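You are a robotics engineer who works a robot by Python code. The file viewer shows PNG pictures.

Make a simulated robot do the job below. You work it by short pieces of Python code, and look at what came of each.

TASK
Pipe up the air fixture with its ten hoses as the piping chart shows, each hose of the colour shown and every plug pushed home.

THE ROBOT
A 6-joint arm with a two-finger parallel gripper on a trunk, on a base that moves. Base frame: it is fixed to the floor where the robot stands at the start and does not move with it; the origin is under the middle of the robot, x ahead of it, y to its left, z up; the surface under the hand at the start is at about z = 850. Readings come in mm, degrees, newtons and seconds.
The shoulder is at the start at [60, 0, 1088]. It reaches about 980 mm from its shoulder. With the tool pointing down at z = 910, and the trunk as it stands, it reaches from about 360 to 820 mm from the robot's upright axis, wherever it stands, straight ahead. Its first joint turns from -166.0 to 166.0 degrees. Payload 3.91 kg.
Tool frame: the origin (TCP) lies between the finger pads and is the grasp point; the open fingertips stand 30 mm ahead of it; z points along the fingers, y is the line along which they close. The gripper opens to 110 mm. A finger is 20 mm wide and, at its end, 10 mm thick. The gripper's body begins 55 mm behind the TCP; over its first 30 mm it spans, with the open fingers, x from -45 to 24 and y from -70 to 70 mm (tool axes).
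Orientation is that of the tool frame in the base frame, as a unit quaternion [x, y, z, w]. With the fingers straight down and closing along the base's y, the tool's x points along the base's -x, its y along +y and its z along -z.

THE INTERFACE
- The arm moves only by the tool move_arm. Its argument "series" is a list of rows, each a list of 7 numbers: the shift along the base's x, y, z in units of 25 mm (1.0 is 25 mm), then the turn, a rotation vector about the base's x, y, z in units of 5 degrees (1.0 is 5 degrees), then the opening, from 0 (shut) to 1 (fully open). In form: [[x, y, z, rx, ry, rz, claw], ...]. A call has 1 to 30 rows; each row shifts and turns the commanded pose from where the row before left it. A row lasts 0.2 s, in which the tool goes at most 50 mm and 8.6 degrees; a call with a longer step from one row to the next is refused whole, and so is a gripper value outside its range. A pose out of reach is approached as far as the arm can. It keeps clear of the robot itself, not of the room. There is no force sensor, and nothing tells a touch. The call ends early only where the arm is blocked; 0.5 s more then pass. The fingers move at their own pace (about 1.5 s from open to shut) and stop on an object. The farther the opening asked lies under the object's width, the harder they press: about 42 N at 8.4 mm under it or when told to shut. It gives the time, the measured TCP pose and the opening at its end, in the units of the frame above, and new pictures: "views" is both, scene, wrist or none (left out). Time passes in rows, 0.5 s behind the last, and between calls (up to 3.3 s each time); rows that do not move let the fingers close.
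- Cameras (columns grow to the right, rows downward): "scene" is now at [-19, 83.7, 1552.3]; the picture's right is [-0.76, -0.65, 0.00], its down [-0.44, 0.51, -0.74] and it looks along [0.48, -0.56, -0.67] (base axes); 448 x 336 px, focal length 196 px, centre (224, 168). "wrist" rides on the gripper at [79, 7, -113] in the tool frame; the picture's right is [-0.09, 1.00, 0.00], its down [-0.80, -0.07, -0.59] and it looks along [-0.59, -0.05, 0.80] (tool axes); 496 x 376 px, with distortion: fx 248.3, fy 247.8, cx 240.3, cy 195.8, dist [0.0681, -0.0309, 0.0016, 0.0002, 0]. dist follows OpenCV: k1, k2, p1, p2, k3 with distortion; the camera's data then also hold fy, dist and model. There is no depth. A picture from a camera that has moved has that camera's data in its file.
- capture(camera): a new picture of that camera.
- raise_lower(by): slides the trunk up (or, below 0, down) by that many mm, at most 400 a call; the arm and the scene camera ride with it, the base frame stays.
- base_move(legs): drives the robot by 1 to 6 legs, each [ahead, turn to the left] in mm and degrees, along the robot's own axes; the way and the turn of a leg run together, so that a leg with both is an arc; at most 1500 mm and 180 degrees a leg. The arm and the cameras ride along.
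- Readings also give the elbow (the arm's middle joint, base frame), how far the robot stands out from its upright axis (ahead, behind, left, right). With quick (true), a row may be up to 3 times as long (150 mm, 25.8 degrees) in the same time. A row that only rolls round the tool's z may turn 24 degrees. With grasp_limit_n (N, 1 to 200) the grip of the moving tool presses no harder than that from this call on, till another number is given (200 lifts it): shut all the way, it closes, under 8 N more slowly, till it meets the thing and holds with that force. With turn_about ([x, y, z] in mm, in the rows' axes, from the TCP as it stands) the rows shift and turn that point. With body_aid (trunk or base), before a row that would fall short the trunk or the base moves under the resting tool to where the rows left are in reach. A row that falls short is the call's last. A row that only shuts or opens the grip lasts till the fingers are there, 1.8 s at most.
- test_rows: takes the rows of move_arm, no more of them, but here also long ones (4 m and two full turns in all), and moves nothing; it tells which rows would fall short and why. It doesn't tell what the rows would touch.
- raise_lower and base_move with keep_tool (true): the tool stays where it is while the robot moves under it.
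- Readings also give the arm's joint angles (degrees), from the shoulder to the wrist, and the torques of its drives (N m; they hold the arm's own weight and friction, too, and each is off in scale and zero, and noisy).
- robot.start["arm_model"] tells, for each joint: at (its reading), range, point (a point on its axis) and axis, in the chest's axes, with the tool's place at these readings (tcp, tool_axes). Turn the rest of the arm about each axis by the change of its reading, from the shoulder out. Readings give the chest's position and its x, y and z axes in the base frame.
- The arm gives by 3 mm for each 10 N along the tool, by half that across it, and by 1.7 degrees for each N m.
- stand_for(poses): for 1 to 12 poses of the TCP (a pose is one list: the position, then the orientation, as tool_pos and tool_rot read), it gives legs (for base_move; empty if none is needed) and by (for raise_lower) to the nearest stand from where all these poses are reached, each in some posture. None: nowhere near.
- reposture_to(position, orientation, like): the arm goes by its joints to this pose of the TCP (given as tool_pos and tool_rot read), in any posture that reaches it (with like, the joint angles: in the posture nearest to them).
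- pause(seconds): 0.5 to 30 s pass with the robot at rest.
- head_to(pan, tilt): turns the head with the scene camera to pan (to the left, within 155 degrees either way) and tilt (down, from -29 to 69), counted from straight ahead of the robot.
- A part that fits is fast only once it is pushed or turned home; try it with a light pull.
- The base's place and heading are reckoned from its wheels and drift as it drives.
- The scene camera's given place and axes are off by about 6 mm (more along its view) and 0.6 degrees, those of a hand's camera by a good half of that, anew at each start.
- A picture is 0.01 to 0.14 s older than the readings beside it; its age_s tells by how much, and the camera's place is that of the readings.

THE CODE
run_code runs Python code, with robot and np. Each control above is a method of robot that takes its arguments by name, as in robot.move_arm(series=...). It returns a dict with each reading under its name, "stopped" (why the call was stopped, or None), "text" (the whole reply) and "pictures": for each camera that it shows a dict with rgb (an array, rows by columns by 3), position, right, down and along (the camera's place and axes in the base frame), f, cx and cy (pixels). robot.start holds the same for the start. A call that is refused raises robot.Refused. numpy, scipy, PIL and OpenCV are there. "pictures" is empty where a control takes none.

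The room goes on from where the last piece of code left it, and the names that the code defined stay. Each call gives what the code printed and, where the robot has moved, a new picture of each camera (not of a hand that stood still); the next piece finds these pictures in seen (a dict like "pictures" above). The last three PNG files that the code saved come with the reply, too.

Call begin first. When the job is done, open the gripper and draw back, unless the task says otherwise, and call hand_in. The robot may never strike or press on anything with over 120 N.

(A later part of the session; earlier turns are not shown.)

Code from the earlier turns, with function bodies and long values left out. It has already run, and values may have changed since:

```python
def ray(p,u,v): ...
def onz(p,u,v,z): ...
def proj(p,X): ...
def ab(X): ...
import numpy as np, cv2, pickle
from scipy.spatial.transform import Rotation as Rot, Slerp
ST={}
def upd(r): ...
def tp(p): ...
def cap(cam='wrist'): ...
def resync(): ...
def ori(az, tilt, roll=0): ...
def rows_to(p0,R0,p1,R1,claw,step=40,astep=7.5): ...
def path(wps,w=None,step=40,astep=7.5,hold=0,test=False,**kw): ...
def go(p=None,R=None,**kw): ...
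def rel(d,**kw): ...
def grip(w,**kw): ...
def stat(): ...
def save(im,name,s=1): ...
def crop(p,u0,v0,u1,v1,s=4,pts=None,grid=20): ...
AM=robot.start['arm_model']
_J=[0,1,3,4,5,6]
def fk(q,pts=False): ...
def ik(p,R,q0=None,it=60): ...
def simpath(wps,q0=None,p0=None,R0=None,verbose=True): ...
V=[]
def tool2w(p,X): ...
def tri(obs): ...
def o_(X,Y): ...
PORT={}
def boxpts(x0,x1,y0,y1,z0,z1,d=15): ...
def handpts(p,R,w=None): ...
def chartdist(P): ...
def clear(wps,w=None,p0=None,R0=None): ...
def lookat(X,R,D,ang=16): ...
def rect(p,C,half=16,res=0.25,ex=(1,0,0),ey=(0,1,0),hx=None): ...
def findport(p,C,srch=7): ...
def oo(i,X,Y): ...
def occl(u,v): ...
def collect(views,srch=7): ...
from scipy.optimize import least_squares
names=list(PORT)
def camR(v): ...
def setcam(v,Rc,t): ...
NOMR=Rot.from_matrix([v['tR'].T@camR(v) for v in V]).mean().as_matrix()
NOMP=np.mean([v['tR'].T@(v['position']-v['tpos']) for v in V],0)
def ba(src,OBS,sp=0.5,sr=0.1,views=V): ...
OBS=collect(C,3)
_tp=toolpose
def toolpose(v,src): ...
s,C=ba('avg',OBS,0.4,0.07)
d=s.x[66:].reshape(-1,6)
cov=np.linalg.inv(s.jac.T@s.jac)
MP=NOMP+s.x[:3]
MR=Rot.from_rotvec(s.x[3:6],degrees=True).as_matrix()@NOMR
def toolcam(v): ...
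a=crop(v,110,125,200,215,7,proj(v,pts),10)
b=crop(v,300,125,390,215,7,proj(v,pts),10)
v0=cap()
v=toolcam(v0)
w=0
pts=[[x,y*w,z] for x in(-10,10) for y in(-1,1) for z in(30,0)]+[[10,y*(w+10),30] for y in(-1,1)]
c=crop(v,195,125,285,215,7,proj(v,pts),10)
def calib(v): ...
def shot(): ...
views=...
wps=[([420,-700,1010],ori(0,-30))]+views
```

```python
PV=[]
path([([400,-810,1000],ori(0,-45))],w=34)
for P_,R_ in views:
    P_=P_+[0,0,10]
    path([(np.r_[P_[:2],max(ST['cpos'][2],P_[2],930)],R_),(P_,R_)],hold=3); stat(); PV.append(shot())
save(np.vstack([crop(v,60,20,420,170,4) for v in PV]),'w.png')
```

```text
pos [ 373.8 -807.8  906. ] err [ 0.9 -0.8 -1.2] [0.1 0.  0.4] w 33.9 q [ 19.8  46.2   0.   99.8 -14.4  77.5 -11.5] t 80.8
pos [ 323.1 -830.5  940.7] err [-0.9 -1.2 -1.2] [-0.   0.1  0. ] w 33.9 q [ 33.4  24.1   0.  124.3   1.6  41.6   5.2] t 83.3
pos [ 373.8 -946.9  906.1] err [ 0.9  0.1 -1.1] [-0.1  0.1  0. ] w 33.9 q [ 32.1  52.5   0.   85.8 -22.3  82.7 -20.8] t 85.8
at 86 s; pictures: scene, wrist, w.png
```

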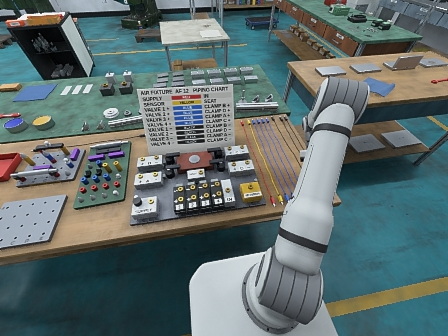

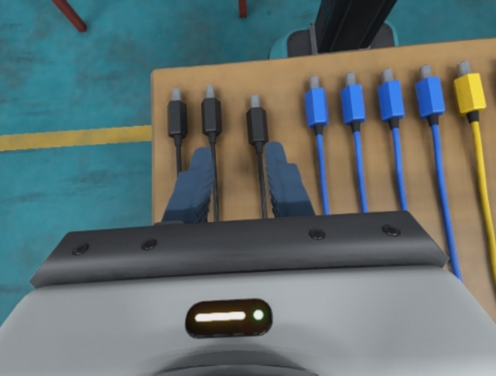

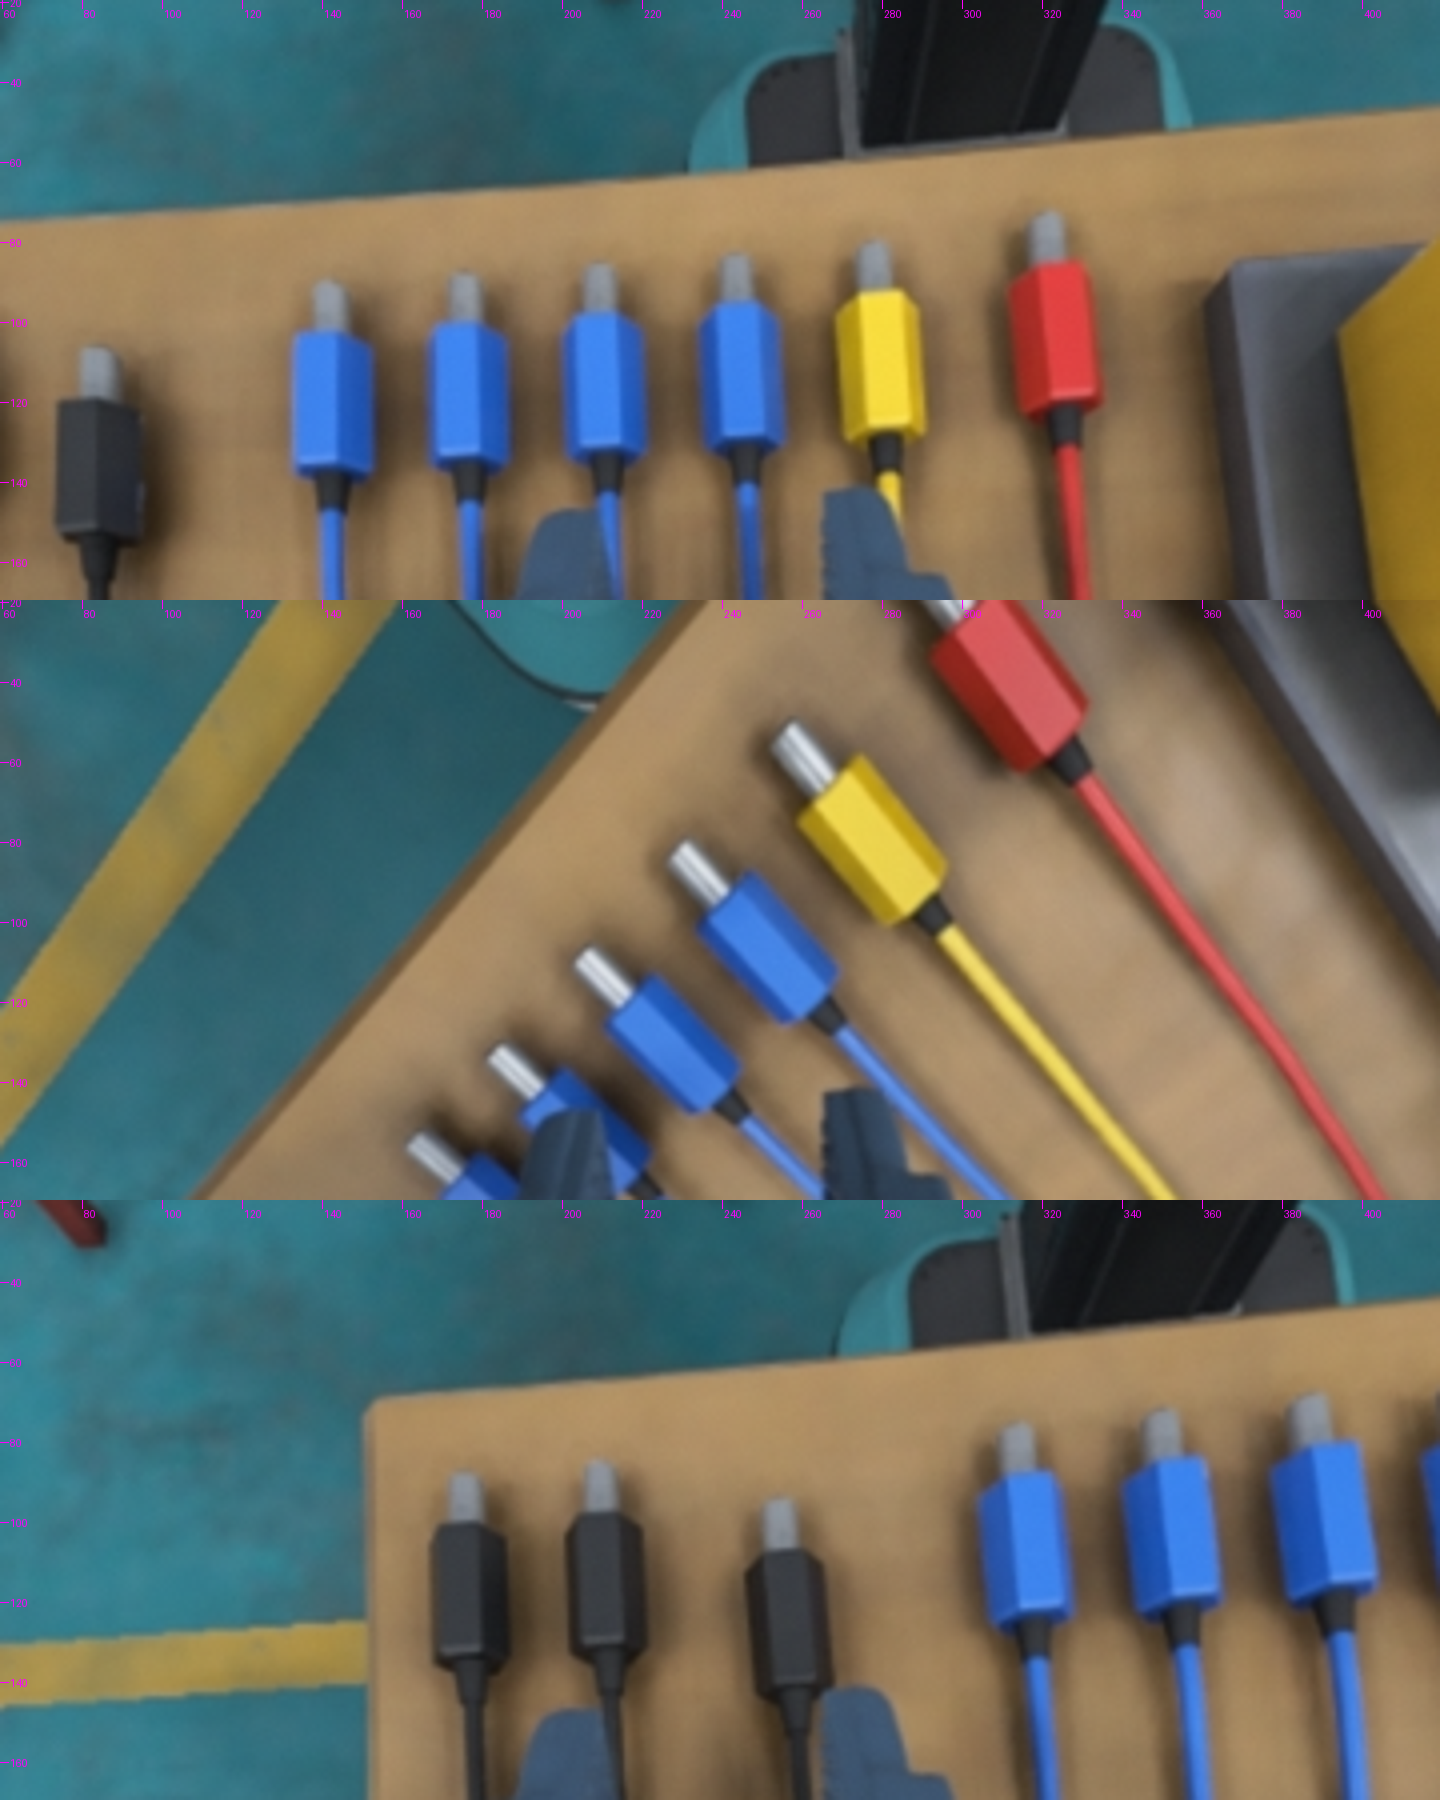

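```python
lib3=r'''
from scipy.ndimage import map_coordinates, gaussian_filter
from scipy.optimize import least_squares
DIM=dict(R=8.0,L=28.,Ls=14.,rs=3.8,Lb=9.,rb0=3.6,rb1=2.3)
# plug frame: origin at the front face of the body, +x toward the tip, z = normal of a flat
def plug_edges(c,D=None,parts=('body','stem','boot')):
    # c: camera in the plug frame; returns sample points, tangents, weights
    D=D or DIM; E=[]
    def seg(a,b,n,w=1.):
        a=np.array(a,float);b=np.array(b,float)
        for t in np.linspace(0.15,0.85,n): E.append((a+(b-a)*t,(b-a)/np.linalg.norm(b-a),w))
    an=np.radians(np.arange(6)*60); Vx=np.c_[np.zeros(6),np.cos(an),np.sin(an)]*D['R']; back=np.array([-D['L'],0,0])
    vis=[]
    for i in range(6):
        m=(Vx[i]+Vx[(i+1)%6])/2; n=m/np.linalg.norm(m); d=c-m-back/2; vis.append(d@n/np.linalg.norm(d))
    if 'body' in parts:
        for i in range(6):
            a,b=vis[i-1],vis[i]
            if (a>0)!=(b>0): seg(Vx[i],Vx[i]+back,8)
            elif min(a,b)>0.3: seg(Vx[i],Vx[i]+back,6,0.5)
            if vis[i]>0.3:
                seg(Vx[i],Vx[(i+1)%6],3)
                if c[0]<-D['L']+5 : pass
                seg(Vx[i]+back,Vx[(i+1)%6]+back,3,0.5)
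    def sil(r):
        rho=np.hypot(c[1],c[2]); ph=np.arctan2(c[2],c[1]); al=np.arccos(r/rho); return ph,al
    if 'stem' in parts:
        ph,al=sil(D['rs']); x0=max(1.0,-c[0]/np.hypot(c[1],c[2])*D['R']+1)
        for s in(-1,1):
            q=np.array([0,np.cos(ph+s*al),np.sin(ph+s*al)])*D['rs']; seg(q+[x0,0,0],q+[D['Ls'],0,0],6)
        base=ph if c[0]<D['Ls'] else ph+np.pi
        for t in(-.5,-.17,.17,.5):
            E.append((np.array([D['Ls'],D['rs']*np.cos(base+t),D['rs']*np.sin(base+t)]),np.array([0,-np.sin(base+t),np.cos(base+t)]),1.))
    if 'boot' in parts:
        ph,al=sil(3.)
        for s in(-1,1):
            q=np.array([0,np.cos(ph+s*al),np.sin(ph+s*al)]); seg(q*D['rb0']+back,q*D['rb1']+back-[D['Lb'],0,0],4,0.7)
    return np.array([e[0] for e in E]),np.array([e[1] for e in E]),np.array([e[2] for e in E])
def edge_meas(v,P,T,rng):
    uv=proj(v,P); t=proj(v,P+T*0.5)-uv; t/=np.linalg.norm(t,axis=1)[:,None]; n=np.c_[-t[:,1],t[:,0]]
    s=np.arange(-rng-.5,rng+.51,0.25); prof=0
    if 'fl' not in v: v['fl']=np.sqrt(v['rgb'].astype(np.float32)+10)*16
    for k in(-.7,0,.7):
        S=(uv+k*t)[:,None,:]+s[None,:,None]*n[:,None,:]
        prof=prof+cv2.remap(v['fl'],S[...,0].astype(np.float32),S[...,1].astype(np.float32),cv2.INTER_CUBIC)/3
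    g=np.linalg.norm(prof[:,4:]-prof[:,:-4],axis=2); s=s[2:-2]
    gw=g*np.exp(-(s/rng)**2*0.5); j=gw.argmax(1); i=np.arange(len(j))
    for _ in range(3):
        jp=np.clip(j+1,0,len(s)-1); jm=np.clip(j-1,0,len(s)-1); j=np.where(g[i,jp]>g[i,j],jp,np.where(g[i,jm]>g[i,j],jm,j))
    ok=(j>0)&(j<len(s)-1); j=np.clip(j,1,len(s)-2); den=g[i,j-1]-2*g[i,j]+g[i,j+1]
    off=s[j]+0.25*np.clip(0.5*(g[i,j-1]-g[i,j+1])/np.where(np.abs(den)<1e-6,-1,den),-1,1)
    return uv+off[:,None]*n,n,ok*np.clip(g[i,j]/14,0,1)
def occ_finger(v,P):
    # True where the sight line to P is cut by a finger or the hand
    o=v['tR'].T@(v['position']-v['tpos']); Q=(P-v['tpos'])@v['tR']; w=v['w']/2; out=np.zeros(len(P),bool)
    for sg in(-1,1):
        for (y0,y1,z0,z1) in((w-1.2,w+11.5,-60,31),(w-1.2,w+16,-60,8)):
            lo=np.array([-11,min(sg*y0,sg*y1),z0]); hi=np.array([11,max(sg*y0,sg*y1),z1]); d=Q-o
            t0=(lo-o)/d; t1=(hi-o)/d; tn=np.minimum(t0,t1).max(1); tf=np.maximum(t0,t1).min(1); out|=(tn<tf)&(tn<1.01)&(tf>0)
    uv=proj(v,P); return out|(uv[:,1]>222-(uv[:,0]-60)*0.05)|(uv[:,0]<3)|(uv[:,0]>492)|(uv[:,1]<3)
def fitmodel(views,posef,x0,prior=None,rngs=(4,3,2,1.5,1.5),parts=('body','stem','boot')):
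    x=np.array(x0,float)
    for rng in rngs:
        M=[]
        for v in views:
            p,R,D=posef(x); c=R.T@(v['position']-p); P,T,w=plug_edges(c,D,parts); Pw=P@R.T+p
            m,n,q=edge_meas(v,Pw,T@R.T,rng); q=q*w
            if 'dist' in v: q=q*~occ_finger(v,Pw)
            M.append((v,c,m,n,q,len(P)))
        def f(y):
            p,R,D=posef(y); p0,R0,D0=posef(x); r=[]
            for v,c,m,n,q,N in M:
                P,T,w=plug_edges(c,D,parts); r.append(((proj(v,P@R.T+p)-m)*n).sum(1)*q/0.35)
            if prior is not None: r.append((y-np.array(x0))/np.array(prior))
            return np.concatenate(r)
        s=least_squares(f,x,loss='soft_l1',f_scale=max(1,rng/1.5),diff_step=None); x=s.x
    Q=np.concatenate([m[4] for m in M]); res=s.fun[:len(Q)][Q>0.3]*0.35
    return x,dict(n=int((Q>0.3).sum()),med=float(np.round(np.median(np.abs(res)),2)) if len(res) else 9,sd=np.sqrt(np.diag(np.linalg.pinv(s.jac.T@s.jac))))
def plugR(yaw,pitch=0,roll=0): return Rot.from_euler('ZYX',[yaw,pitch,roll],degrees=True).as_matrix()
def overlay(v,p,R,D=None,half=40,s=6,extra=None):
    P,T,w=plug_edges(R.T@(v['position']-p),D); uv=proj(v,P@R.T+p); c=proj(v,p-R[:,0]*8)[0].astype(int)
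    im=crop(v,c[0]-half,c[1]-half,c[0]+half,c[1]+half,s,extra,20).copy()
    for u in uv: cv2.circle(im,(int((u[0]-c[0]+half+.5)*s),int((u[1]-c[1]+half+.5)*s)),1,(0,255,0),-1)
    return im
'''
open('lib3.py','w').write(lib3); exec(lib3)
def pk(i,X,Y): return (PV[i],60+X/4-.5,20+(Y-600*i)/4-.5)
print('yellow tip',tri([pk(0,873,242),pk(1,783,728)]),'boot end',tri([pk(0,889,472),pk(1,942,928)]))
print('blue1 tip',tri([pk(0,736,256),pk(1,678,850)]),'boot end',tri([pk(0,747,483),pk(1,838,1030)]))
ims=[]
for a_,b_ in (tri([pk(0,873,242),pk(1,783,728)])[0][:2],tri([pk(0,736,256),pk(1,678,850)])[0][:2]):
    def posef(x): return x[:3],plugR(x[3]),dict(DIM,R=x[4],L=x[5],Ls=x[6],rs=x[7])
    x,info=fitmodel(PV[:2],posef,[a_+14,b_,859,180,8,28,14,3.8],[5,5,5,10,2,4,4,1]); print(np.round(x,2).tolist(),info)
    ims.append(np.hstack([overlay(v,*posef(x)) for v in PV[:2]]))
save(np.vstack(ims),'w.png')
```

```text
yellow tip (array([ 282.6, -775.4,  858. ]), [0.1, 0.1]) boot end (array([ 329.8, -775.8,  856.7]), [0.5, 0.5])
blue1 tip (array([ 283., -803.,  858.]), [0.4, 0.4]) boot end (array([ 330. , -803.5,  857.2]), [0.4, 0.4])
[295.33, -775.5, 855.04, 179.62, 8.12, 27.27, 12.29, 2.79] {'n': 136, 'med': 0.28, 'sd': array([0.1, 0.1, 0.2, 0.3, 0.1, 0.2, 0.1, 0.1])}
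[295.08, -803.14, 854.87, 179.38, 8.21, 27.29, 12.29, 2.61] {'n': 139, 'med': 0.22, 'sd': array([0.1, 0.1, 0.2, 0.2, 0.1, 0.2, 0.2, 0.1])}
at 86 s; pictures: w.png
```

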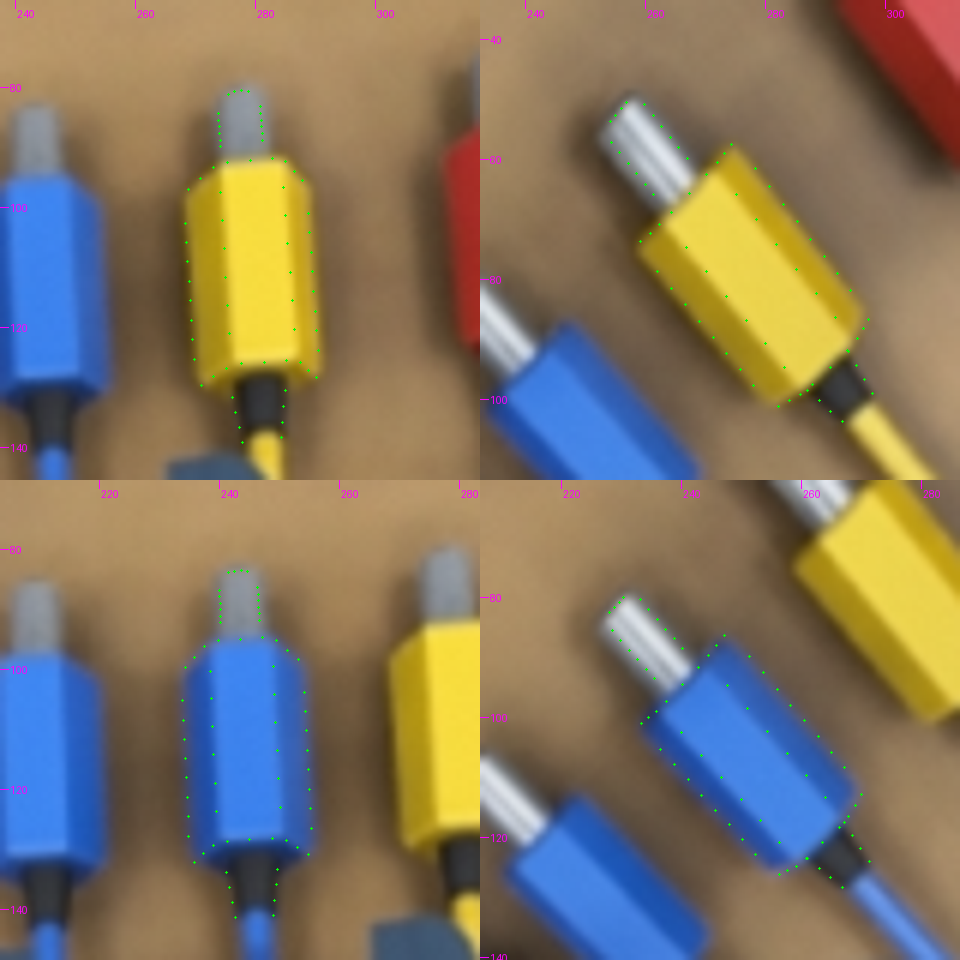

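```python
DIM.update(R=8.1,L=27.,Ls=12.3,rs=3.1,Lb=8.,rb0=3.4,rb1=2.3)
print(onz(*pk(2,779,1600),855),onz(*pk(2,1020,1520),855))
R_=ori(0,-45); corner=np.array([-10,0,30.])
def avgpose():
    f=fk(ST['q']); return (ST['pos']+2*f[0])/3,f[1]
go(np.array([300,-912,872])-R_@corner,R_,w=0,hold=5)
for z in (858,855,853,851,850,849,848,847,846,845):
    go(np.array([300,-912,z])-R_@corner,R_,step=6,hold=1)
    f=fk(ST['q']); print(z,ST['pos']+ST['R']@corner,f[0]+f[1]@corner,ST['tq'])
    if (ST['pos']+ST['R']@corner)[2]>z+2: break
rel([0,0,30])
```

```text
[ 312.2 -933.3  855. ] [ 300.2 -884.9  855. ]
858 [ 299.6 -912.2  856.1] [ 299.8 -911.9  856.9] [ -0.8 -22.9   0.1  -5.2  -0.1   0.8  -0. ]
855 [ 298.6 -911.5  854.5] [ 298.7 -912.   854.5] [ -0.6 -22.1   0.2  -5.3  -0.1   0.8  -0.1]
853 [ 300.  -913.4  852.6] [ 299.6 -913.   853.2] [ -0.2 -22.5   0.1  -5.2  -0.2   0.8  -0.1]
851 [ 299.5 -913.   849.7] [ 299.3 -912.6  850.4] [ -0.2 -22.9  -0.1  -5.2  -0.1   0.9  -0.1]
850 [ 299.4 -912.7  849.6] [ 298.6 -912.6  850.2] [ -1.4 -21.    0.1  -4.    0.3   0.7  -0. ]
849 [ 299.3 -912.6  849.6] [ 299.  -912.9  850.5] [ -0.9 -19.4   0.   -4.9   0.2  -0.3  -0.1]
848 [ 299.4 -912.6  849.6] [ 298.9 -912.9  850.2] [ -0.8 -19.9   0.1  -4.9   0.2  -0.2  -0.1]
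847 [ 299.3 -912.5  849.6] [ 298.7 -913.7  850.5] [ -1.2 -17.1   0.2  -4.5   0.5  -1.2   0. ]
at 93 s; pictures: scene, wrist
```

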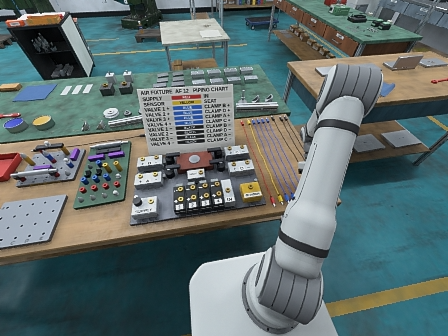

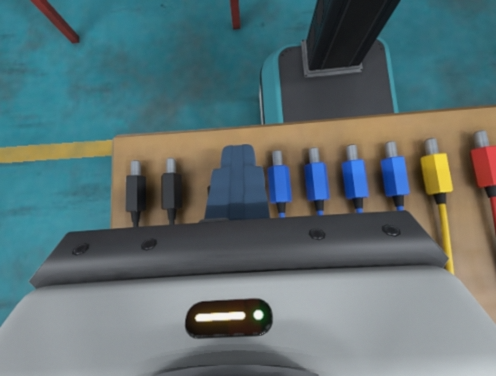

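```python
ZT=850.; C1=np.array([-10,0,30.])
def grasp_pose(p,yaw,s=18,tilt=45,side=0,zc=1.0,pitch=0):
    Rp=plugR(yaw,pitch); R=Rp@ori(180,-tilt)
    c=np.array(p,float)+Rp@np.array([-s,side,-7+zc]); return c-R@C1,R
def fitflat(v,p,yaw,rngs=(5,3,2,1.5,1.5),z=None):
    z=ZT+7 if z is None else z
    posef=lambda x:(np.array([x[0],x[1],z]),plugR(x[2]),DIM)
    x,info=fitmodel([v],posef,[p[0],p[1],yaw],[6,6,10],rngs); return posef(x)[0],x[2],info
def moveby_meas(v,P,R,**kw):
    # command so that the tool, now at v's measured pose, comes to P,R
    return go(ST['cpos']+(P-v['tpos']),R@v['tR'].T@ST['cRot'],**kw)
NEAR={}
for k,(i,b0) in dict(red=(0,-742),yel=(0,-775.5),b1=(0,-803),b2=(0,-830.5),b3=(0,-858),b4=(0,-885),k1=(2,-933),k2=(2,-972),k3=(2,-999)).items():
    a0={'red':293,'k1':300}.get(k,295)
    p,yaw,info=fitflat(PV[i],[a0,b0],180); NEAR[k]=(p,yaw); print(k,p,round(yaw,1),info['n'],info['med'])
p,yaw=NEAR['yel']; P_,R_=grasp_pose(p,yaw,side=-1.3); print(P_)
path([(ST['cpos']+[0,0,20],None),(P_+[0,0,50],R_),(P_+[0,0,25],R_,15)],w=21,hold=2); stat()
v=shot(); p,yaw,info=fitflat(v,p,yaw); print(p,yaw,info); save(overlay(v,p,plugR(yaw),half=60),'w.png')
```

```text
red [ 294.  -741.5  857. ] 179.8 58 0.15
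yel [ 296.6 -775.4  857. ] 179.4 69 0.1
b1 [ 296.6 -802.9  857. ] 179.5 70 0.15
b2 [ 296.1 -830.5  857. ] 179.6 58 0.25
b3 [ 296.  -857.8  857. ] 179.5 58 0.12
b4 [ 295.8 -885.6  857. ] 180.1 58 0.2
k1 [ 299.7 -931.9  857. ] 180.3 45 0.23
k2 [ 295.1 -973.1  857. ] 181.6 32 0.35
k3 [ 294.9 -996.   857. ] 173.1 35 0.19
[ 328.8 -774.5  879.3]
pos [ 326.7 -776.6  901.5] err [-2.1 -2.1 -2.8] [0.1 0.1 0.1] w 21.0 q [ 18.4  42.4   0.  110.1 -13.2  71.6  -8.6] t 94.7
[ 296.  -775.3  857. ] 179.8630916663305 {'n': 63, 'med': 0.16, 'sd': array([0.1, 0.1, 0.3])}
at 95 s; pictures: scene, wrist, w.png
```

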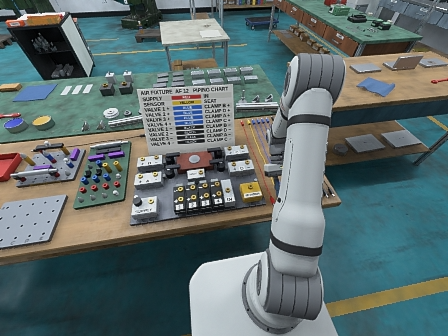

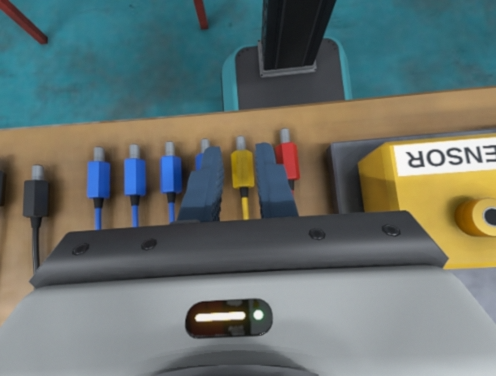

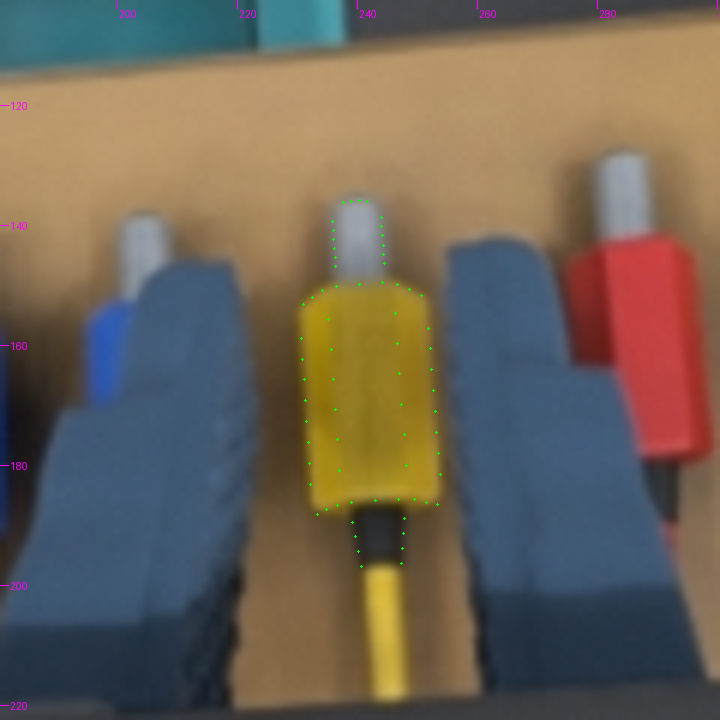

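```python
def rebase(v):
    ST['cpos']=v['tpos'].copy(); ST['cRot']=v['tR'].copy()
rebase(v)
P_,R_=grasp_pose(p,yaw,side=-1.0)
go(P_+[0,0,10],R_,step=8,hold=2); v=shot(); p2,yaw2,info=fitflat(v,p,yaw); print(v['tpos']-ST['cpos'],p2,yaw2,info['n'],info['med'],ST['tq'])
P_,R_=grasp_pose(p2,yaw2,side=-1.0); rebase(v)
go(P_,R_,step=5,hold=2); v=shot(); p3,yaw3,info=fitflat(v,p,yaw); print(v['tpos']-ST['cpos'],p3,yaw3,info['n'],info['med'],ST['tq'])
print('plug in tool',v['tR'].T@(p3-v['tpos']))
save(overlay(v,p3,plugR(yaw3),half=60),'w.png')
```

```text
[-0.3  1.7  0. ] [ 296.4 -775.4  857. ] 179.761454303897 62 0.13 [ -0.1 -21.2   0.1  -4.2   0.    0.9  -0.1]
[1.  0.1 0.9] [ 296.7 -774.8  857. ] 179.62098550382095 68 0.13 [ -1.1 -20.3   0.2  -4.6   0.1   0.8  -0. ]
plug in tool [ 6.8 -0.5 39.6]
at 97 s; pictures: scene, wrist, w.png
```

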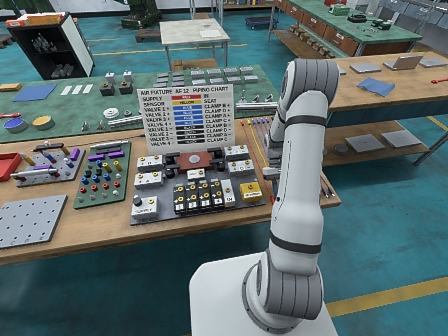

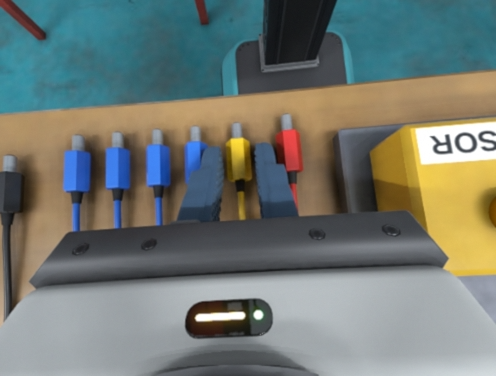

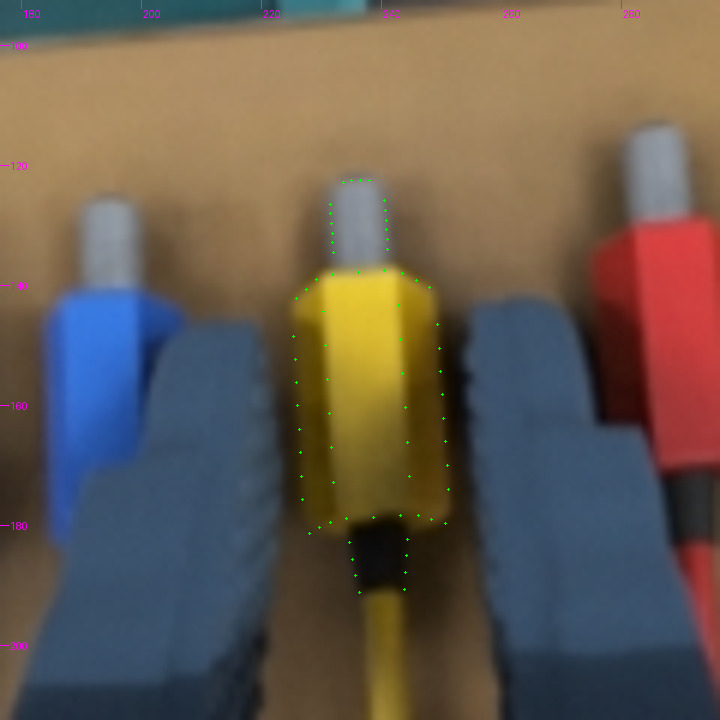

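```python
rel([0,0,-1],hold=1); v=shot(); print(ST['tq'],(v['tpos']+v['tR']@C1))
p3,yaw3,info=fitflat(v,p3,yaw3)
HP=v['tR'].T@(p3-v['tpos']); HR=v['tR'].T@plugR(yaw3); print(HP)
grip(0); robot.pause(seconds=0.5); v1=shot(); print(ST['w'],ST['tq'])
rel([0,0,30],step=10,hold=1); v2=shot(); print(ST['w'],ST['tq'])
def fithand(v,HP,HR,rngs=(4,3,2,1.5,1.5),prior=(3,1.5,1.5,15,3,3)):
    # x: shift in the plug's frame (axial, y, z), roll, pitch, yaw
    def hp(x): return HP+HR@x[:3],HR@plugR(x[5],x[4],x[3])
    def posef(x):
        a,b=hp(x); return v['tpos']+v['tR']@a,v['tR']@b,DIM
    x,info=fitmodel([v],posef,np.zeros(6),prior,rngs); return x,hp(x),posef(x),info
ims=[]
for v in(v1,v2):
    x,h,pw,info=fithand(v,HP,HR); print(x,info); ims.append(overlay(v,*pw))
save(np.hstack(ims),'w.png')
```

```text
[ -0.3 -21.   -0.   -4.4  -0.    0.9  -0.1] [ 315.5 -774.8  852.4]
[ 6.8 -1.1 40.3]
14.4 [ -0.6 -20.9   0.1  -4.5   0.    0.8  -0.1]
14.4 [ -0.8 -20.9   0.2  -4.4  -0.    1.1  -0.1]
[-0.3 -0.7  1.2 -0.3 -0.4  0.5] {'n': 50, 'med': 0.19, 'sd': array([0.6, 0.1, 1.3, 1.3, 1.2, 0.3])}
[-0.1 -0.8  0.3 -0.3  0.1  0.4] {'n': 50, 'med': 0.34, 'sd': array([0.5, 0.1, 1.2, 1.4, 1.2, 0.3])}
at 100 s; pictures: scene, wrist, w.png
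```

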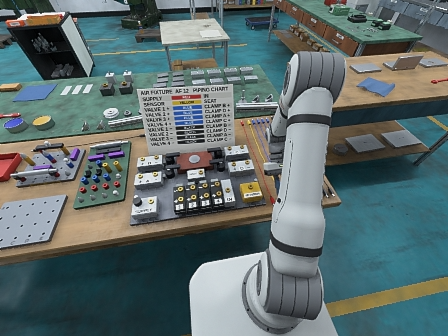

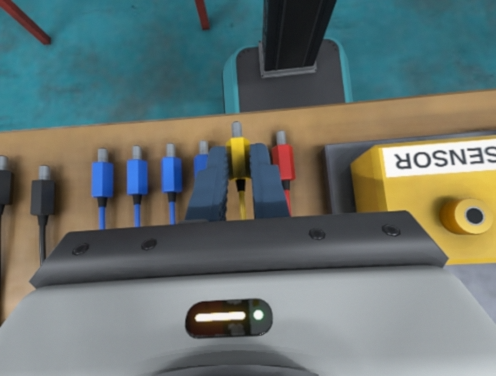

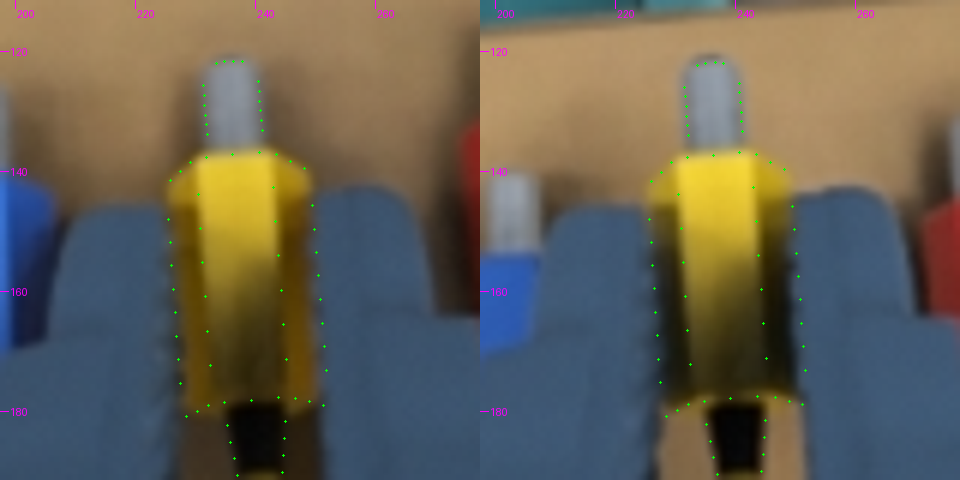

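```python
def set_hand(x):
    global HP,HR
    HP=HP+HR@np.array([x[0],x[1],0]); HR=HR@plugR(x[5]*0.7,0,x[3])
set_hand([-0.2,-0.75,0,0,0,0.45])
def ins_pose(port,az,h):
    # plug upright, tip h above the port's top; the hand leans toward azimuth az+180
    Rw=Rot.from_euler('z',az,degrees=True).as_matrix()@np.array([[0,0,-1],[0,-1,0],[-1,0,0.]])
    R0=ori(az,45); xa=R0@HR[:,0]; rv=np.cross(xa,[0,0,-1]); R=Rot.from_rotvec(rv/max(np.linalg.norm(rv),1e-9)*np.arcsin(min(1,np.linalg.norm(rv)))).as_matrix()@R0
    return np.array(port,float)+[0,0,h+DIM['Ls']]-R@HP,R
P_,R_=ins_pose(PORT['SENSOR'],0,40); print(P_)
wps=[([335,-770,990],ori(0,-20)),([320,-740,1010],R_),(P_,R_)]
simpath(wps); print(clear(wps,14))
path(wps,step=25,astep=6,hold=2); stat(); v=shot(); sc=cap('scene')
x,h,pw,info=fithand(v,HP,HR); print(x,info)
save(crop(sc,170,90,350,240,6),'s.png'); save(overlay(v,*pw,half=70,extra=proj(v,PORT['SENSOR'])),'w.png')
```

```text
[ 332.5 -657.8  997.9]
  wp [ 335. -770.  990.] q [ 20.1  20.4   0.  121.2  -8.   57.5 -14.7] margin 26 err 0.0 jump 4
  wp [ 320. -740. 1010.] q [  34.1    1.3    0.   157.7  125.7   29.7 -155. ] margin -11 err 0.2 jump 29
  wp [ 332.5 -657.8  997.9] q [  11.4    2.     0.   161.3  162.4   28.8 -172.3] margin -14 err 0.2 jump 29
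[(156, 880), (276, 958), (283, 969)]
STOPPED None time: 102.7
tool_pos: [26.2, -817.4, 1005.6]
tool_rot: [0.185, 0.959, -0.036, 0.213]
width: 14.4
joint angles: [28.6, 1.7, 0.0, 146.6, 52.1, 15.4, -77.1]
joint torques: [-0.21, -8.01, 0.13, -6.58, 0.29, 0.03, -0.08]
elbow: [-198.3, -612.7, 1484.7]
out of reach, approached as far as the arm can: row 14 (row 14: joint 3 at its end (1 is at the shoulder); short by 3.0 mm and 6.0 degrees)
joints allow a turn about the tool's z of: [250.0, -90.0]
trunk travel left (down, up): [-513.0, 97.0]
robot x, y, heading: [-284.1, -551.3, -21.6]
stands out: [411.0, 260.0, 263.0, 263.0]
chest position: [-286.6, -553.8, 1087.7]
chest axes: [[0.9294, -0.3692, -0.0002], [0.3692, 0.9294, 0.0001], [0.0001, -0.0002, 1.0]]
head pan, tilt: [-10.0, 50.0]
pos [ 325.3 -750.4 1005.6] err [0. 0. 0.] [0. 0. 0.] w 14.4 q [ 28.6   1.7   0.  146.6  52.1  15.4 -77.1] t 102.7
[ 0.3 -0.   0.7  0.  -5.8 -0.2] {'n': 44, 'med': 0.27, 'sd': array([0.5, 0.1, 1.1, 1.6, 1.6, 0.3])}
at 103 s; pictures: scene, wrist, s.png, w.png
```

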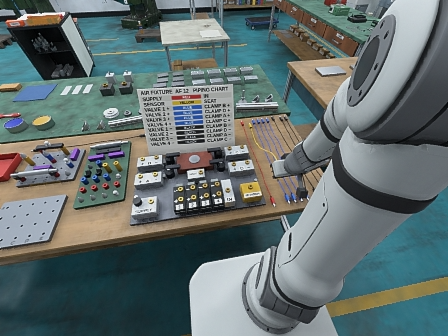

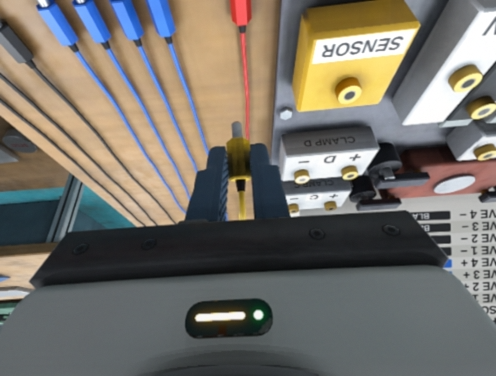

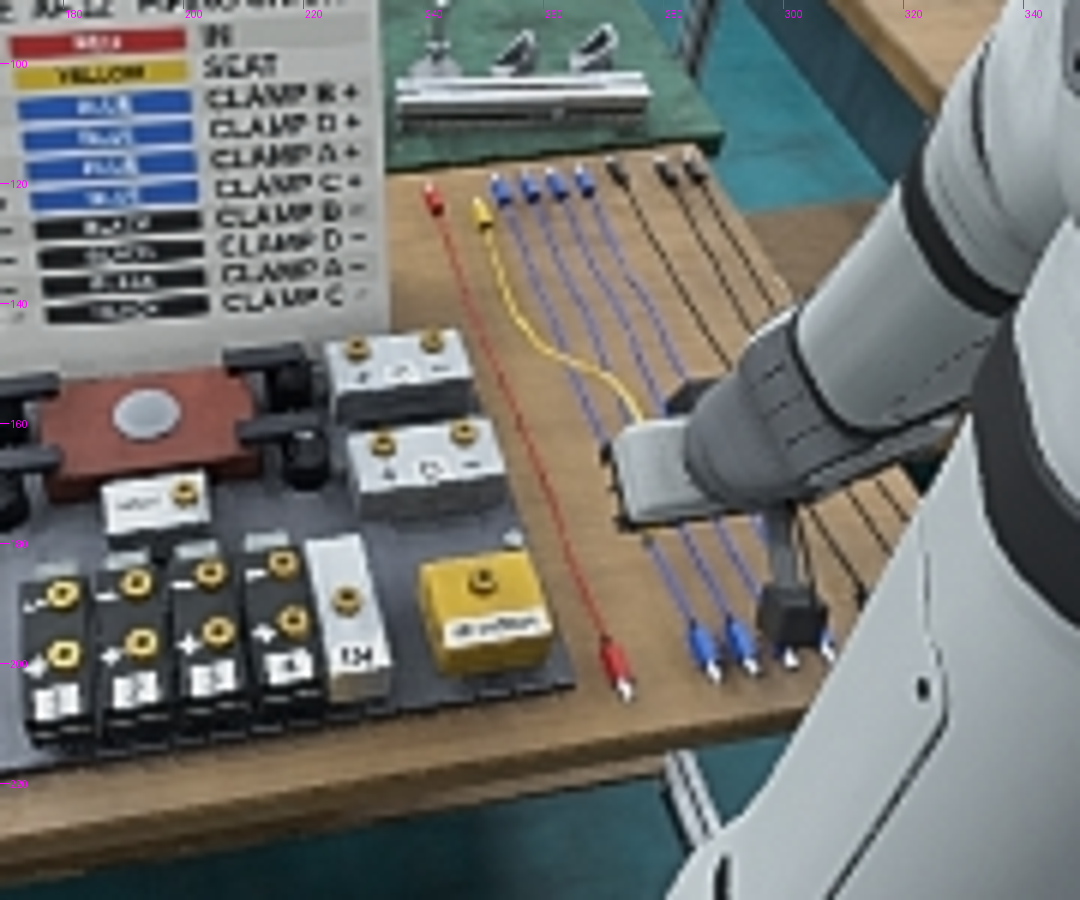

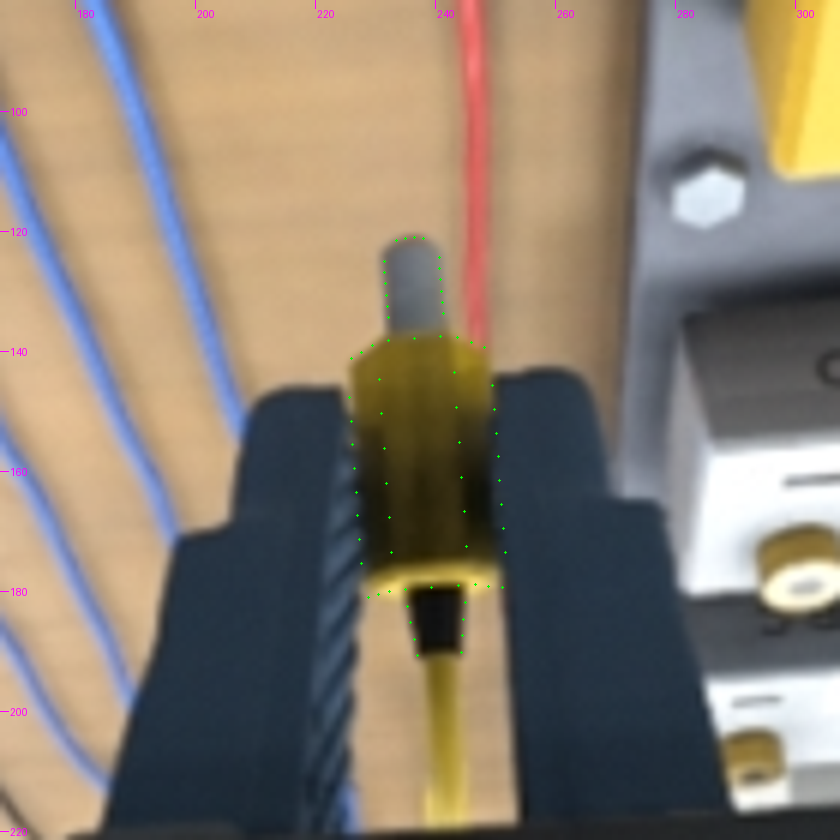

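```python
c0=ST['chest'].copy()
def ikg(P,R):
    best=None
    az=-np.degrees(np.arctan2(P[1]-ST['chest'][1],P[0]-ST['chest'][0]))
    for j7 in(0,150,-150):
        q,e,m=ik(P,R,[az,10,0,110,0,50,j7],it=100)
        q[[4,6]]=(q[[4,6]]+180)%360-180; lim=np.array(AM['range']); m=np.minimum(q-lim[:,0],lim[:,1]-q)[_J].min()
        if e<1 and (best is None or m>best[2]): best=(q,e,m)
    return best or (q,e,-99)
for zc in(900,860,820):
    ST['chest']=np.r_[c0[:2],zc]; print('chest',zc)
    for k in('SENSOR','IN','4+','1+','SUPPLY','SEAT','D-','C+','B+'):
        q,e,m=ikg(*ins_pose(PORT[k],0,-12)); print('  ',k,q,round(m))
    for k,(p,yaw) in dict(nb1=([296,-803,857],180),nk3=([296,-1000,857],180),fy=([760,-770,857],0),fk3=([810,-1010,857],0)).items():
        q,e,m=ikg(*grasp_pose(p,yaw)); print('  ',k,q,round(m))
ST['chest']=c0
```

```text
chest 900
   SENSOR [ 11.4 -23.5   0.  150.3  43.7  12.1 -50.9] -3
   IN [-15.4 -22.8   0.  149.9 -50.1  13.7  60.6] -3
   4+ [-26.6 -22.4   0.  149.6 -60.2  21.   78.2] -3
   1+ [-52.4  -7.1   0.  137.4 -65.3  37.8 102.5] 10
   SUPPLY [-60.8   6.3   0.  122.5 -61.7  44.2 104.8] 24
   SEAT [-26.3  -1.8   0.  132.  -67.3  19.4  85.6] 15
   D- [ 10.3  -3.    0.  133.3  56.    9.2 -62.7] 14
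   C+ [ -0.2   9.2   0.  118.8   1.7   7.   -1.3] 28
   B+ [-43.2  29.4   0.   88.3 -51.4  37.9  78.4] 59
   nb1 [ 20.9  25.9   0.  106.  -14.7  91.1 -15.5] 24
   nk3 [ 38.5  38.1   0.   84.5 -26.3  94.9 -31.8] 20
   fy [ 14.3  37.5   0.   85.5  38.6  16.3 132.3] 40
   fk3 [ 31.4  63.2   0.   36.1  31.6  44.8 133. ] 34
chest 860
   SENSOR [ 11.3 -27.3   0.  145.6  26.4  19.1 -32.9] 1
   IN [-15.4 -26.6   0.  145.2 -31.8  20.2  41.6] 2
   4+ [-26.6 -26.1   0.  145.  -44.8  26.2  61.5] 2
   1+ [-52.4 -10.6   0.  133.5 -57.4  41.4  92.3] 13
   SUPPLY [-60.8   3.3   0.  119.1 -56.4  47.5  97.1] 28
   SEAT [-26.3  -5.1   0.  128.3 -51.7  23.1  68.8] 19
   D- [ 10.3  -6.4   0.  129.6  32.2  14.4 -38.4] 17
   C+ [ -0.2   6.3   0.  115.4   0.9  13.2  -0.5] 32
   B+ [-43.2  27.5   0.   85.  -46.6  41.4  72.1] 62
   nb1 [ 20.9  22.8   0.  103.8 -14.8  96.3 -16.8] 19
   nk3 [ 38.5  35.6   0.   82.2 -26.5  99.2 -34. ] 16
   fy [ 14.3  35.    0.   83.2  30.3  20.3 141. ] 31
   fk3 [ 31.4  63.    0.   30.2  28.8  50.  137.1] 28
chest 820
   SENSOR [ 11.3 -29.7   0.  140.4  19.2  26.2 -25.2] 7
   IN [-15.4 -29.    0.  140.  -23.7  26.9  32.7] 7
   4+ [-26.6 -28.6   0.  139.9 -35.9  32.   51.3] 7
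   1+ [-52.4 -13.2   0.  129.1 -51.3  45.5  83.8] 18
   SUPPLY [-60.8   1.    0.  115.1 -51.9  51.3  90.4] 32
   SEAT [-26.3  -7.7   0.  124.  -41.3  27.8  57.3] 23
   D- [ 10.3  -9.    0.  125.3  22.2  20.6 -27.9] 22
   C+ [ -0.2   4.1   0.  111.5   0.6  19.4  -0.2] 35
   B+ [-43.2  26.    0.   80.9 -42.5  45.3  66.5] 66
   nb1 [ 20.9  20.1   0.  100.9 -15.  101.6 -18.3] 13
   nk3 [ 38.5  33.6   0.   79.2 -27.  103.7 -36.3] 11
   fy [ 14.3  33.    0.   80.2  24.7  24.7 147.1] 25
   fk3 [ 31.4  66.3   0.   17.3  25.6  58.6 142.5] 15
at 103 s; pictures: none, as the robot has not moved
```

```python
go(None,ori(0,10))
r=upd(robot.base_move(legs=[[-70,0]],keep_tool=True)); print(r['stopped'],r['robot x, y, heading'])
r=upd(robot.raise_lower(by=-225,keep_tool=True)); resync(); print(r['text'])
def safe(wps,w=14,minc=25,**kw):
    q,m,e,j=simpath(wps,verbose=False); c=clear(wps,w)
    if m<2.5 or e>1.5 or j>22 or min(a for a,b in c)<minc:
        print('UNSAFE: margin %.0f err %.1f jump %.0f'%(m,e,j),c); simpath(wps); raise RuntimeError('unsafe')
    return c
def spath(wps,wc=None,minc=25,**kw):
    safe(wps,ST['w'] if wc is None else wc,minc); r=path(wps,**kw)
    if not ST['ok']: raise RuntimeError('stopped')
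    return r
P_,R_=ins_pose(PORT['SENSOR'],0,40)
wps=[([320,-740,1010],R_),(P_,R_)]
simpath(wps); print(robot.test_rows(series=path(wps+[(P_-[0,0,55],None),(ins_pose(PORT['4+'],0,-12))],test=True))['text'])
```

```text
None [-352.7, -526.9, -21.7]
time: 109.5
tool_pos: [28.8, -818.4, 1007.9]
tool_rot: [0.188, 0.978, -0.018, 0.085]
width: 14.4
joint angles: [19.6, -2.8, 0.0, 107.5, 3.6, 65.9, -20.7]
joint torques: [-0.5, -9.01, 0.08, -8.92, 0.17, -0.2, -0.06]
elbow: [-281.0, -563.9, 1264.6]
trunk travel left (down, up): [-288.0, 322.0]
robot x, y, heading: [-352.7, -526.9, -21.7]
stands out: [493.0, 260.0, 263.0, 263.0]
chest position: [-349.2, -527.4, 865.1]
chest axes: [[0.9292, -0.3696, 0.0], [0.3696, 0.9292, 0.0], [0.0, 0.0, 1.0]]
head pan, tilt: [-10.0, 50.0]
  wp [ 320. -740. 1010.] q [ 26.3 -17.3   0.  129.3  37.3  31.8 -52. ] margin 18 err 0.0 jump 9
  wp [ 332.5 -657.8  997.9] q [  8.7 -18.8   0.  132.4  17.1  22.7 -21.8] margin 15 err 0.0 jump 12
would fall short: row 8 (row 8: the arm would meet the robot's body; short by 11.0 mm and 0.0 degrees; another posture of the arm reaches the last pose; with body_aid the robot looks for a place from which the rows are in reach)
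at 110 s; pictures: scene, wrist
```

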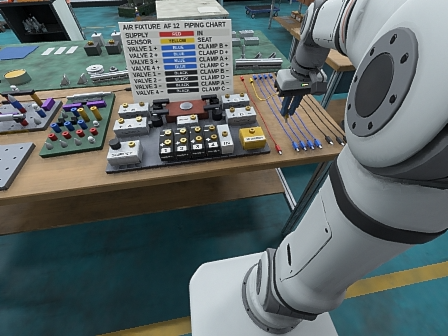

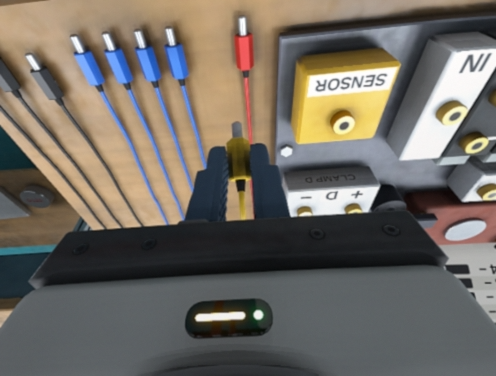

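```python
def longrows(wps):
    p,R=ST['cpos'],ST['cRot']; rows=[]
    for wp in wps:
        p1=p if wp[0] is None else np.array(wp[0],float); R1=R if (len(wp)<2 or wp[1] is None) else wp[1]
        rows+=rows_to(p,R,p1,R1,ST['claw'],1e4,1e4); p,R=p1,R1
    return [[float(x) for x in r] for r in rows]
def test(wps): return robot.test_rows(series=longrows(wps))['text']
for k in('SENSOR','IN','4+','3+','2+','1+','4-','SEAT'):
  for az in(0,):
    for h in(30,-12):
        wps=[([400,-700,1010],ori(0,30)),ins_pose(PORT[k],az,h)]
        q,m,e,j=simpath(wps,verbose=False); print(k,az,h,q,test(wps)[:110])
```

```text
SENSOR 0 30 [  8.7 -18.2   0.  133.6  18.5  21.  -23.2] every row is in reach
SENSOR 0 -12 [  8.7 -15.4   0.  138.4  28.1  13.9 -33.3] every row is in reach
IN 0 30 [-11.2 -17.9   0.  133.3 -21.1  21.3  28. ] every row is in reach
IN 0 -12 [-11.2 -15.    0.  138.1 -31.7  14.4  39.2] every row is in reach
4+ 0 30 [-19.7 -18.1   0.  133.5 -33.4  24.9  45.3] every row is in reach
4+ 0 -12 [-19.7 -15.2   0.  138.3 -45.6  18.9  58.5] every row is in reach
3+ 0 30 [-28.9 -15.    0.  131.  -42.9  29.5  60.5] every row is in reach
3+ 0 -12 [-28.9 -12.1   0.  135.7 -54.   24.5  73. ] every row is in reach
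2+ 0 30 [-36.7 -11.    0.  127.7 -48.   34.1  70.5] every row is in reach
2+ 0 -12 [-36.7  -8.2   0.  132.2 -57.4  29.7  81.6] every row is in reach
1+ 0 30 [-43.2  -6.5   0.  123.4 -50.6  38.3  77.3] every row is in reach
1+ 0 -12 [-43.2  -3.7   0.  127.8 -58.5  34.2  87.1] every row is in reach
4- 0 30 [-16.8 -11.4   0.  128.  -31.1  22.5  41.4] every row is in reach
4- 0 -12 [-16.7  -8.5   0.  132.6 -43.8  16.5  54.9] every row is in reach
SEAT 0 30 [-21.7   1.2   0.  115.3 -37.1  25.1  50.3] every row is in reach
SEAT 0 -12 [-21.7   3.7   0.  119.5 -47.9  20.1  62.1] every row is in reach
at 110 s; pictures: scene, wrist
```

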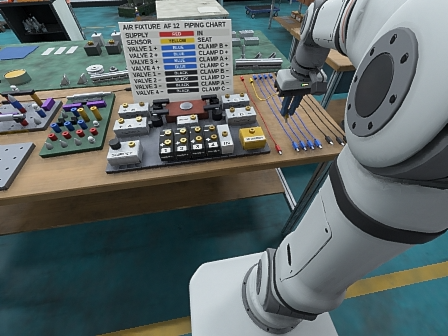

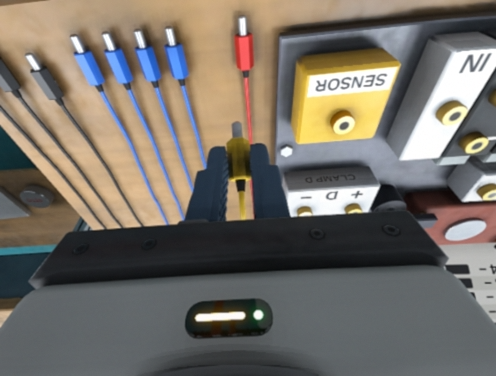

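```python
def safe(wps,w=14,minc=25,**kw):
    q,m,e,j=simpath(wps,verbose=False); c=clear(wps,w); t=test(wps)
    if m<2.5 or e>1.5 or j>25 or min(a for a,b in c)<minc or 'every row' not in t:
        print('UNSAFE: margin %.0f err %.1f jump %.0f'%(m,e,j),c,t); simpath(wps); raise RuntimeError('unsafe')
    return c
USED=set()
def seeports(v,srch=6,thr=0.75):
    O=[]
    for k,C in PORT.items():
        if k in USED or (C-v['position'])@v['along']<50: continue
        ring=C+np.array([[0,0,0],[7,0,0],[-7,0,0],[0,7,0],[0,-7,0]])
        if occ_finger(v,ring).any(): continue
        X,uv,s,im=findport(v,C,srch)
        if s>thr: O.append((k,X,uv,s))
    return O
def register(views,srch=6,prior=(6,6,3,1)):
    O=[(v,o) for v in views for o in seeports(v,srch)]; c=np.array([420,-480,912.])
    def T(x,P): return (P-c)@plugR(x[3]).T+c+x[:3]
    f=lambda x:np.concatenate([(proj(v,T(x,PORT[o[0]]))[0]-o[2])/0.4 for v,o in O]+[x/np.array(prior)])
    s=least_squares(f,np.zeros(4),loss='soft_l1'); print('reg',np.round(s.x,2).tolist(),[o[0] for v,o in O],'res',np.round(np.abs(s.fun[:-4]).max()*.4,2))
    return {k:T(s.x,P) for k,P in PORT.items()}
v=shot(); print([(o[0],o[1]-PORT[o[0]],round(o[3],2)) for o in seeports(v)])
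spath([([380,-640,1030],ori(0,10))],hold=2); v2=shot()
PORT=register([v,v2]); PORT=register([v,v2],3)
P_,R_=ins_pose(PORT['SENSOR'],0,22)
spath([(P_+[25,0,20],R_),(P_,R_,12)],hold=2); stat(); v=shot()
x,h,pw,info=fithand(v,HP,HR); print(x,info)
print([(o[0],o[1]-PORT[o[0]],round(o[3],2)) for o in seeports(v)])
save(overlay(v,*pw,half=70,extra=proj(v,PORT['SENSOR'])),'w.png')
```

```text
[('4-', array([2. , 0.5, 0. ]), 0.98), ('IN', array([1.8, 0.2, 0. ]), 0.99), ('SENSOR', array([ 1.8, -0.2,  0. ]), 0.98)]
reg [2.16, 0.08, 0.68, -0.05] ['4-', 'IN', 'SENSOR', 'SEAT', '2-', '3-', '4-', '3+', 'SENSOR'] res 0.79
reg [-0.0, -0.0, 0.01, -0.0] ['4-', 'IN', 'SENSOR', 'SEAT', '2-', '3-', '4-', '3+', 'SENSOR'] res 0.78
pos [ 332.4 -657.6  978.1] err [-2.1  0.  -2.4] [0.  0.1 0.2] w 14.4 q [  8.6 -17.5   0.  134.4  19.7  19.7 -24.6] t 113.0
[ 0.4 -0.3  1.  -1.6 -6.2 -0.6] {'n': 46, 'med': 0.17, 'sd': array([0.5, 0.1, 1.2, 1.7, 1.4, 0.3])}
[('SEAT', array([-3.3, -2. ,  0. ]), 0.75), ('3-', array([-2.3, -1.4,  0. ]), 0.93), ('4-', array([-2.5, -0.9,  0. ]), 0.83), ('4+', array([-1.6, -0.9,  0. ]), 0.94), ('IN', array([-1.8, -0.9,  0. ]), 0.96), ('SENSOR', array([-1.7, -0.9,  0. ]), 0.97)]
at 113 s; pictures: scene, wrist, w.png
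```

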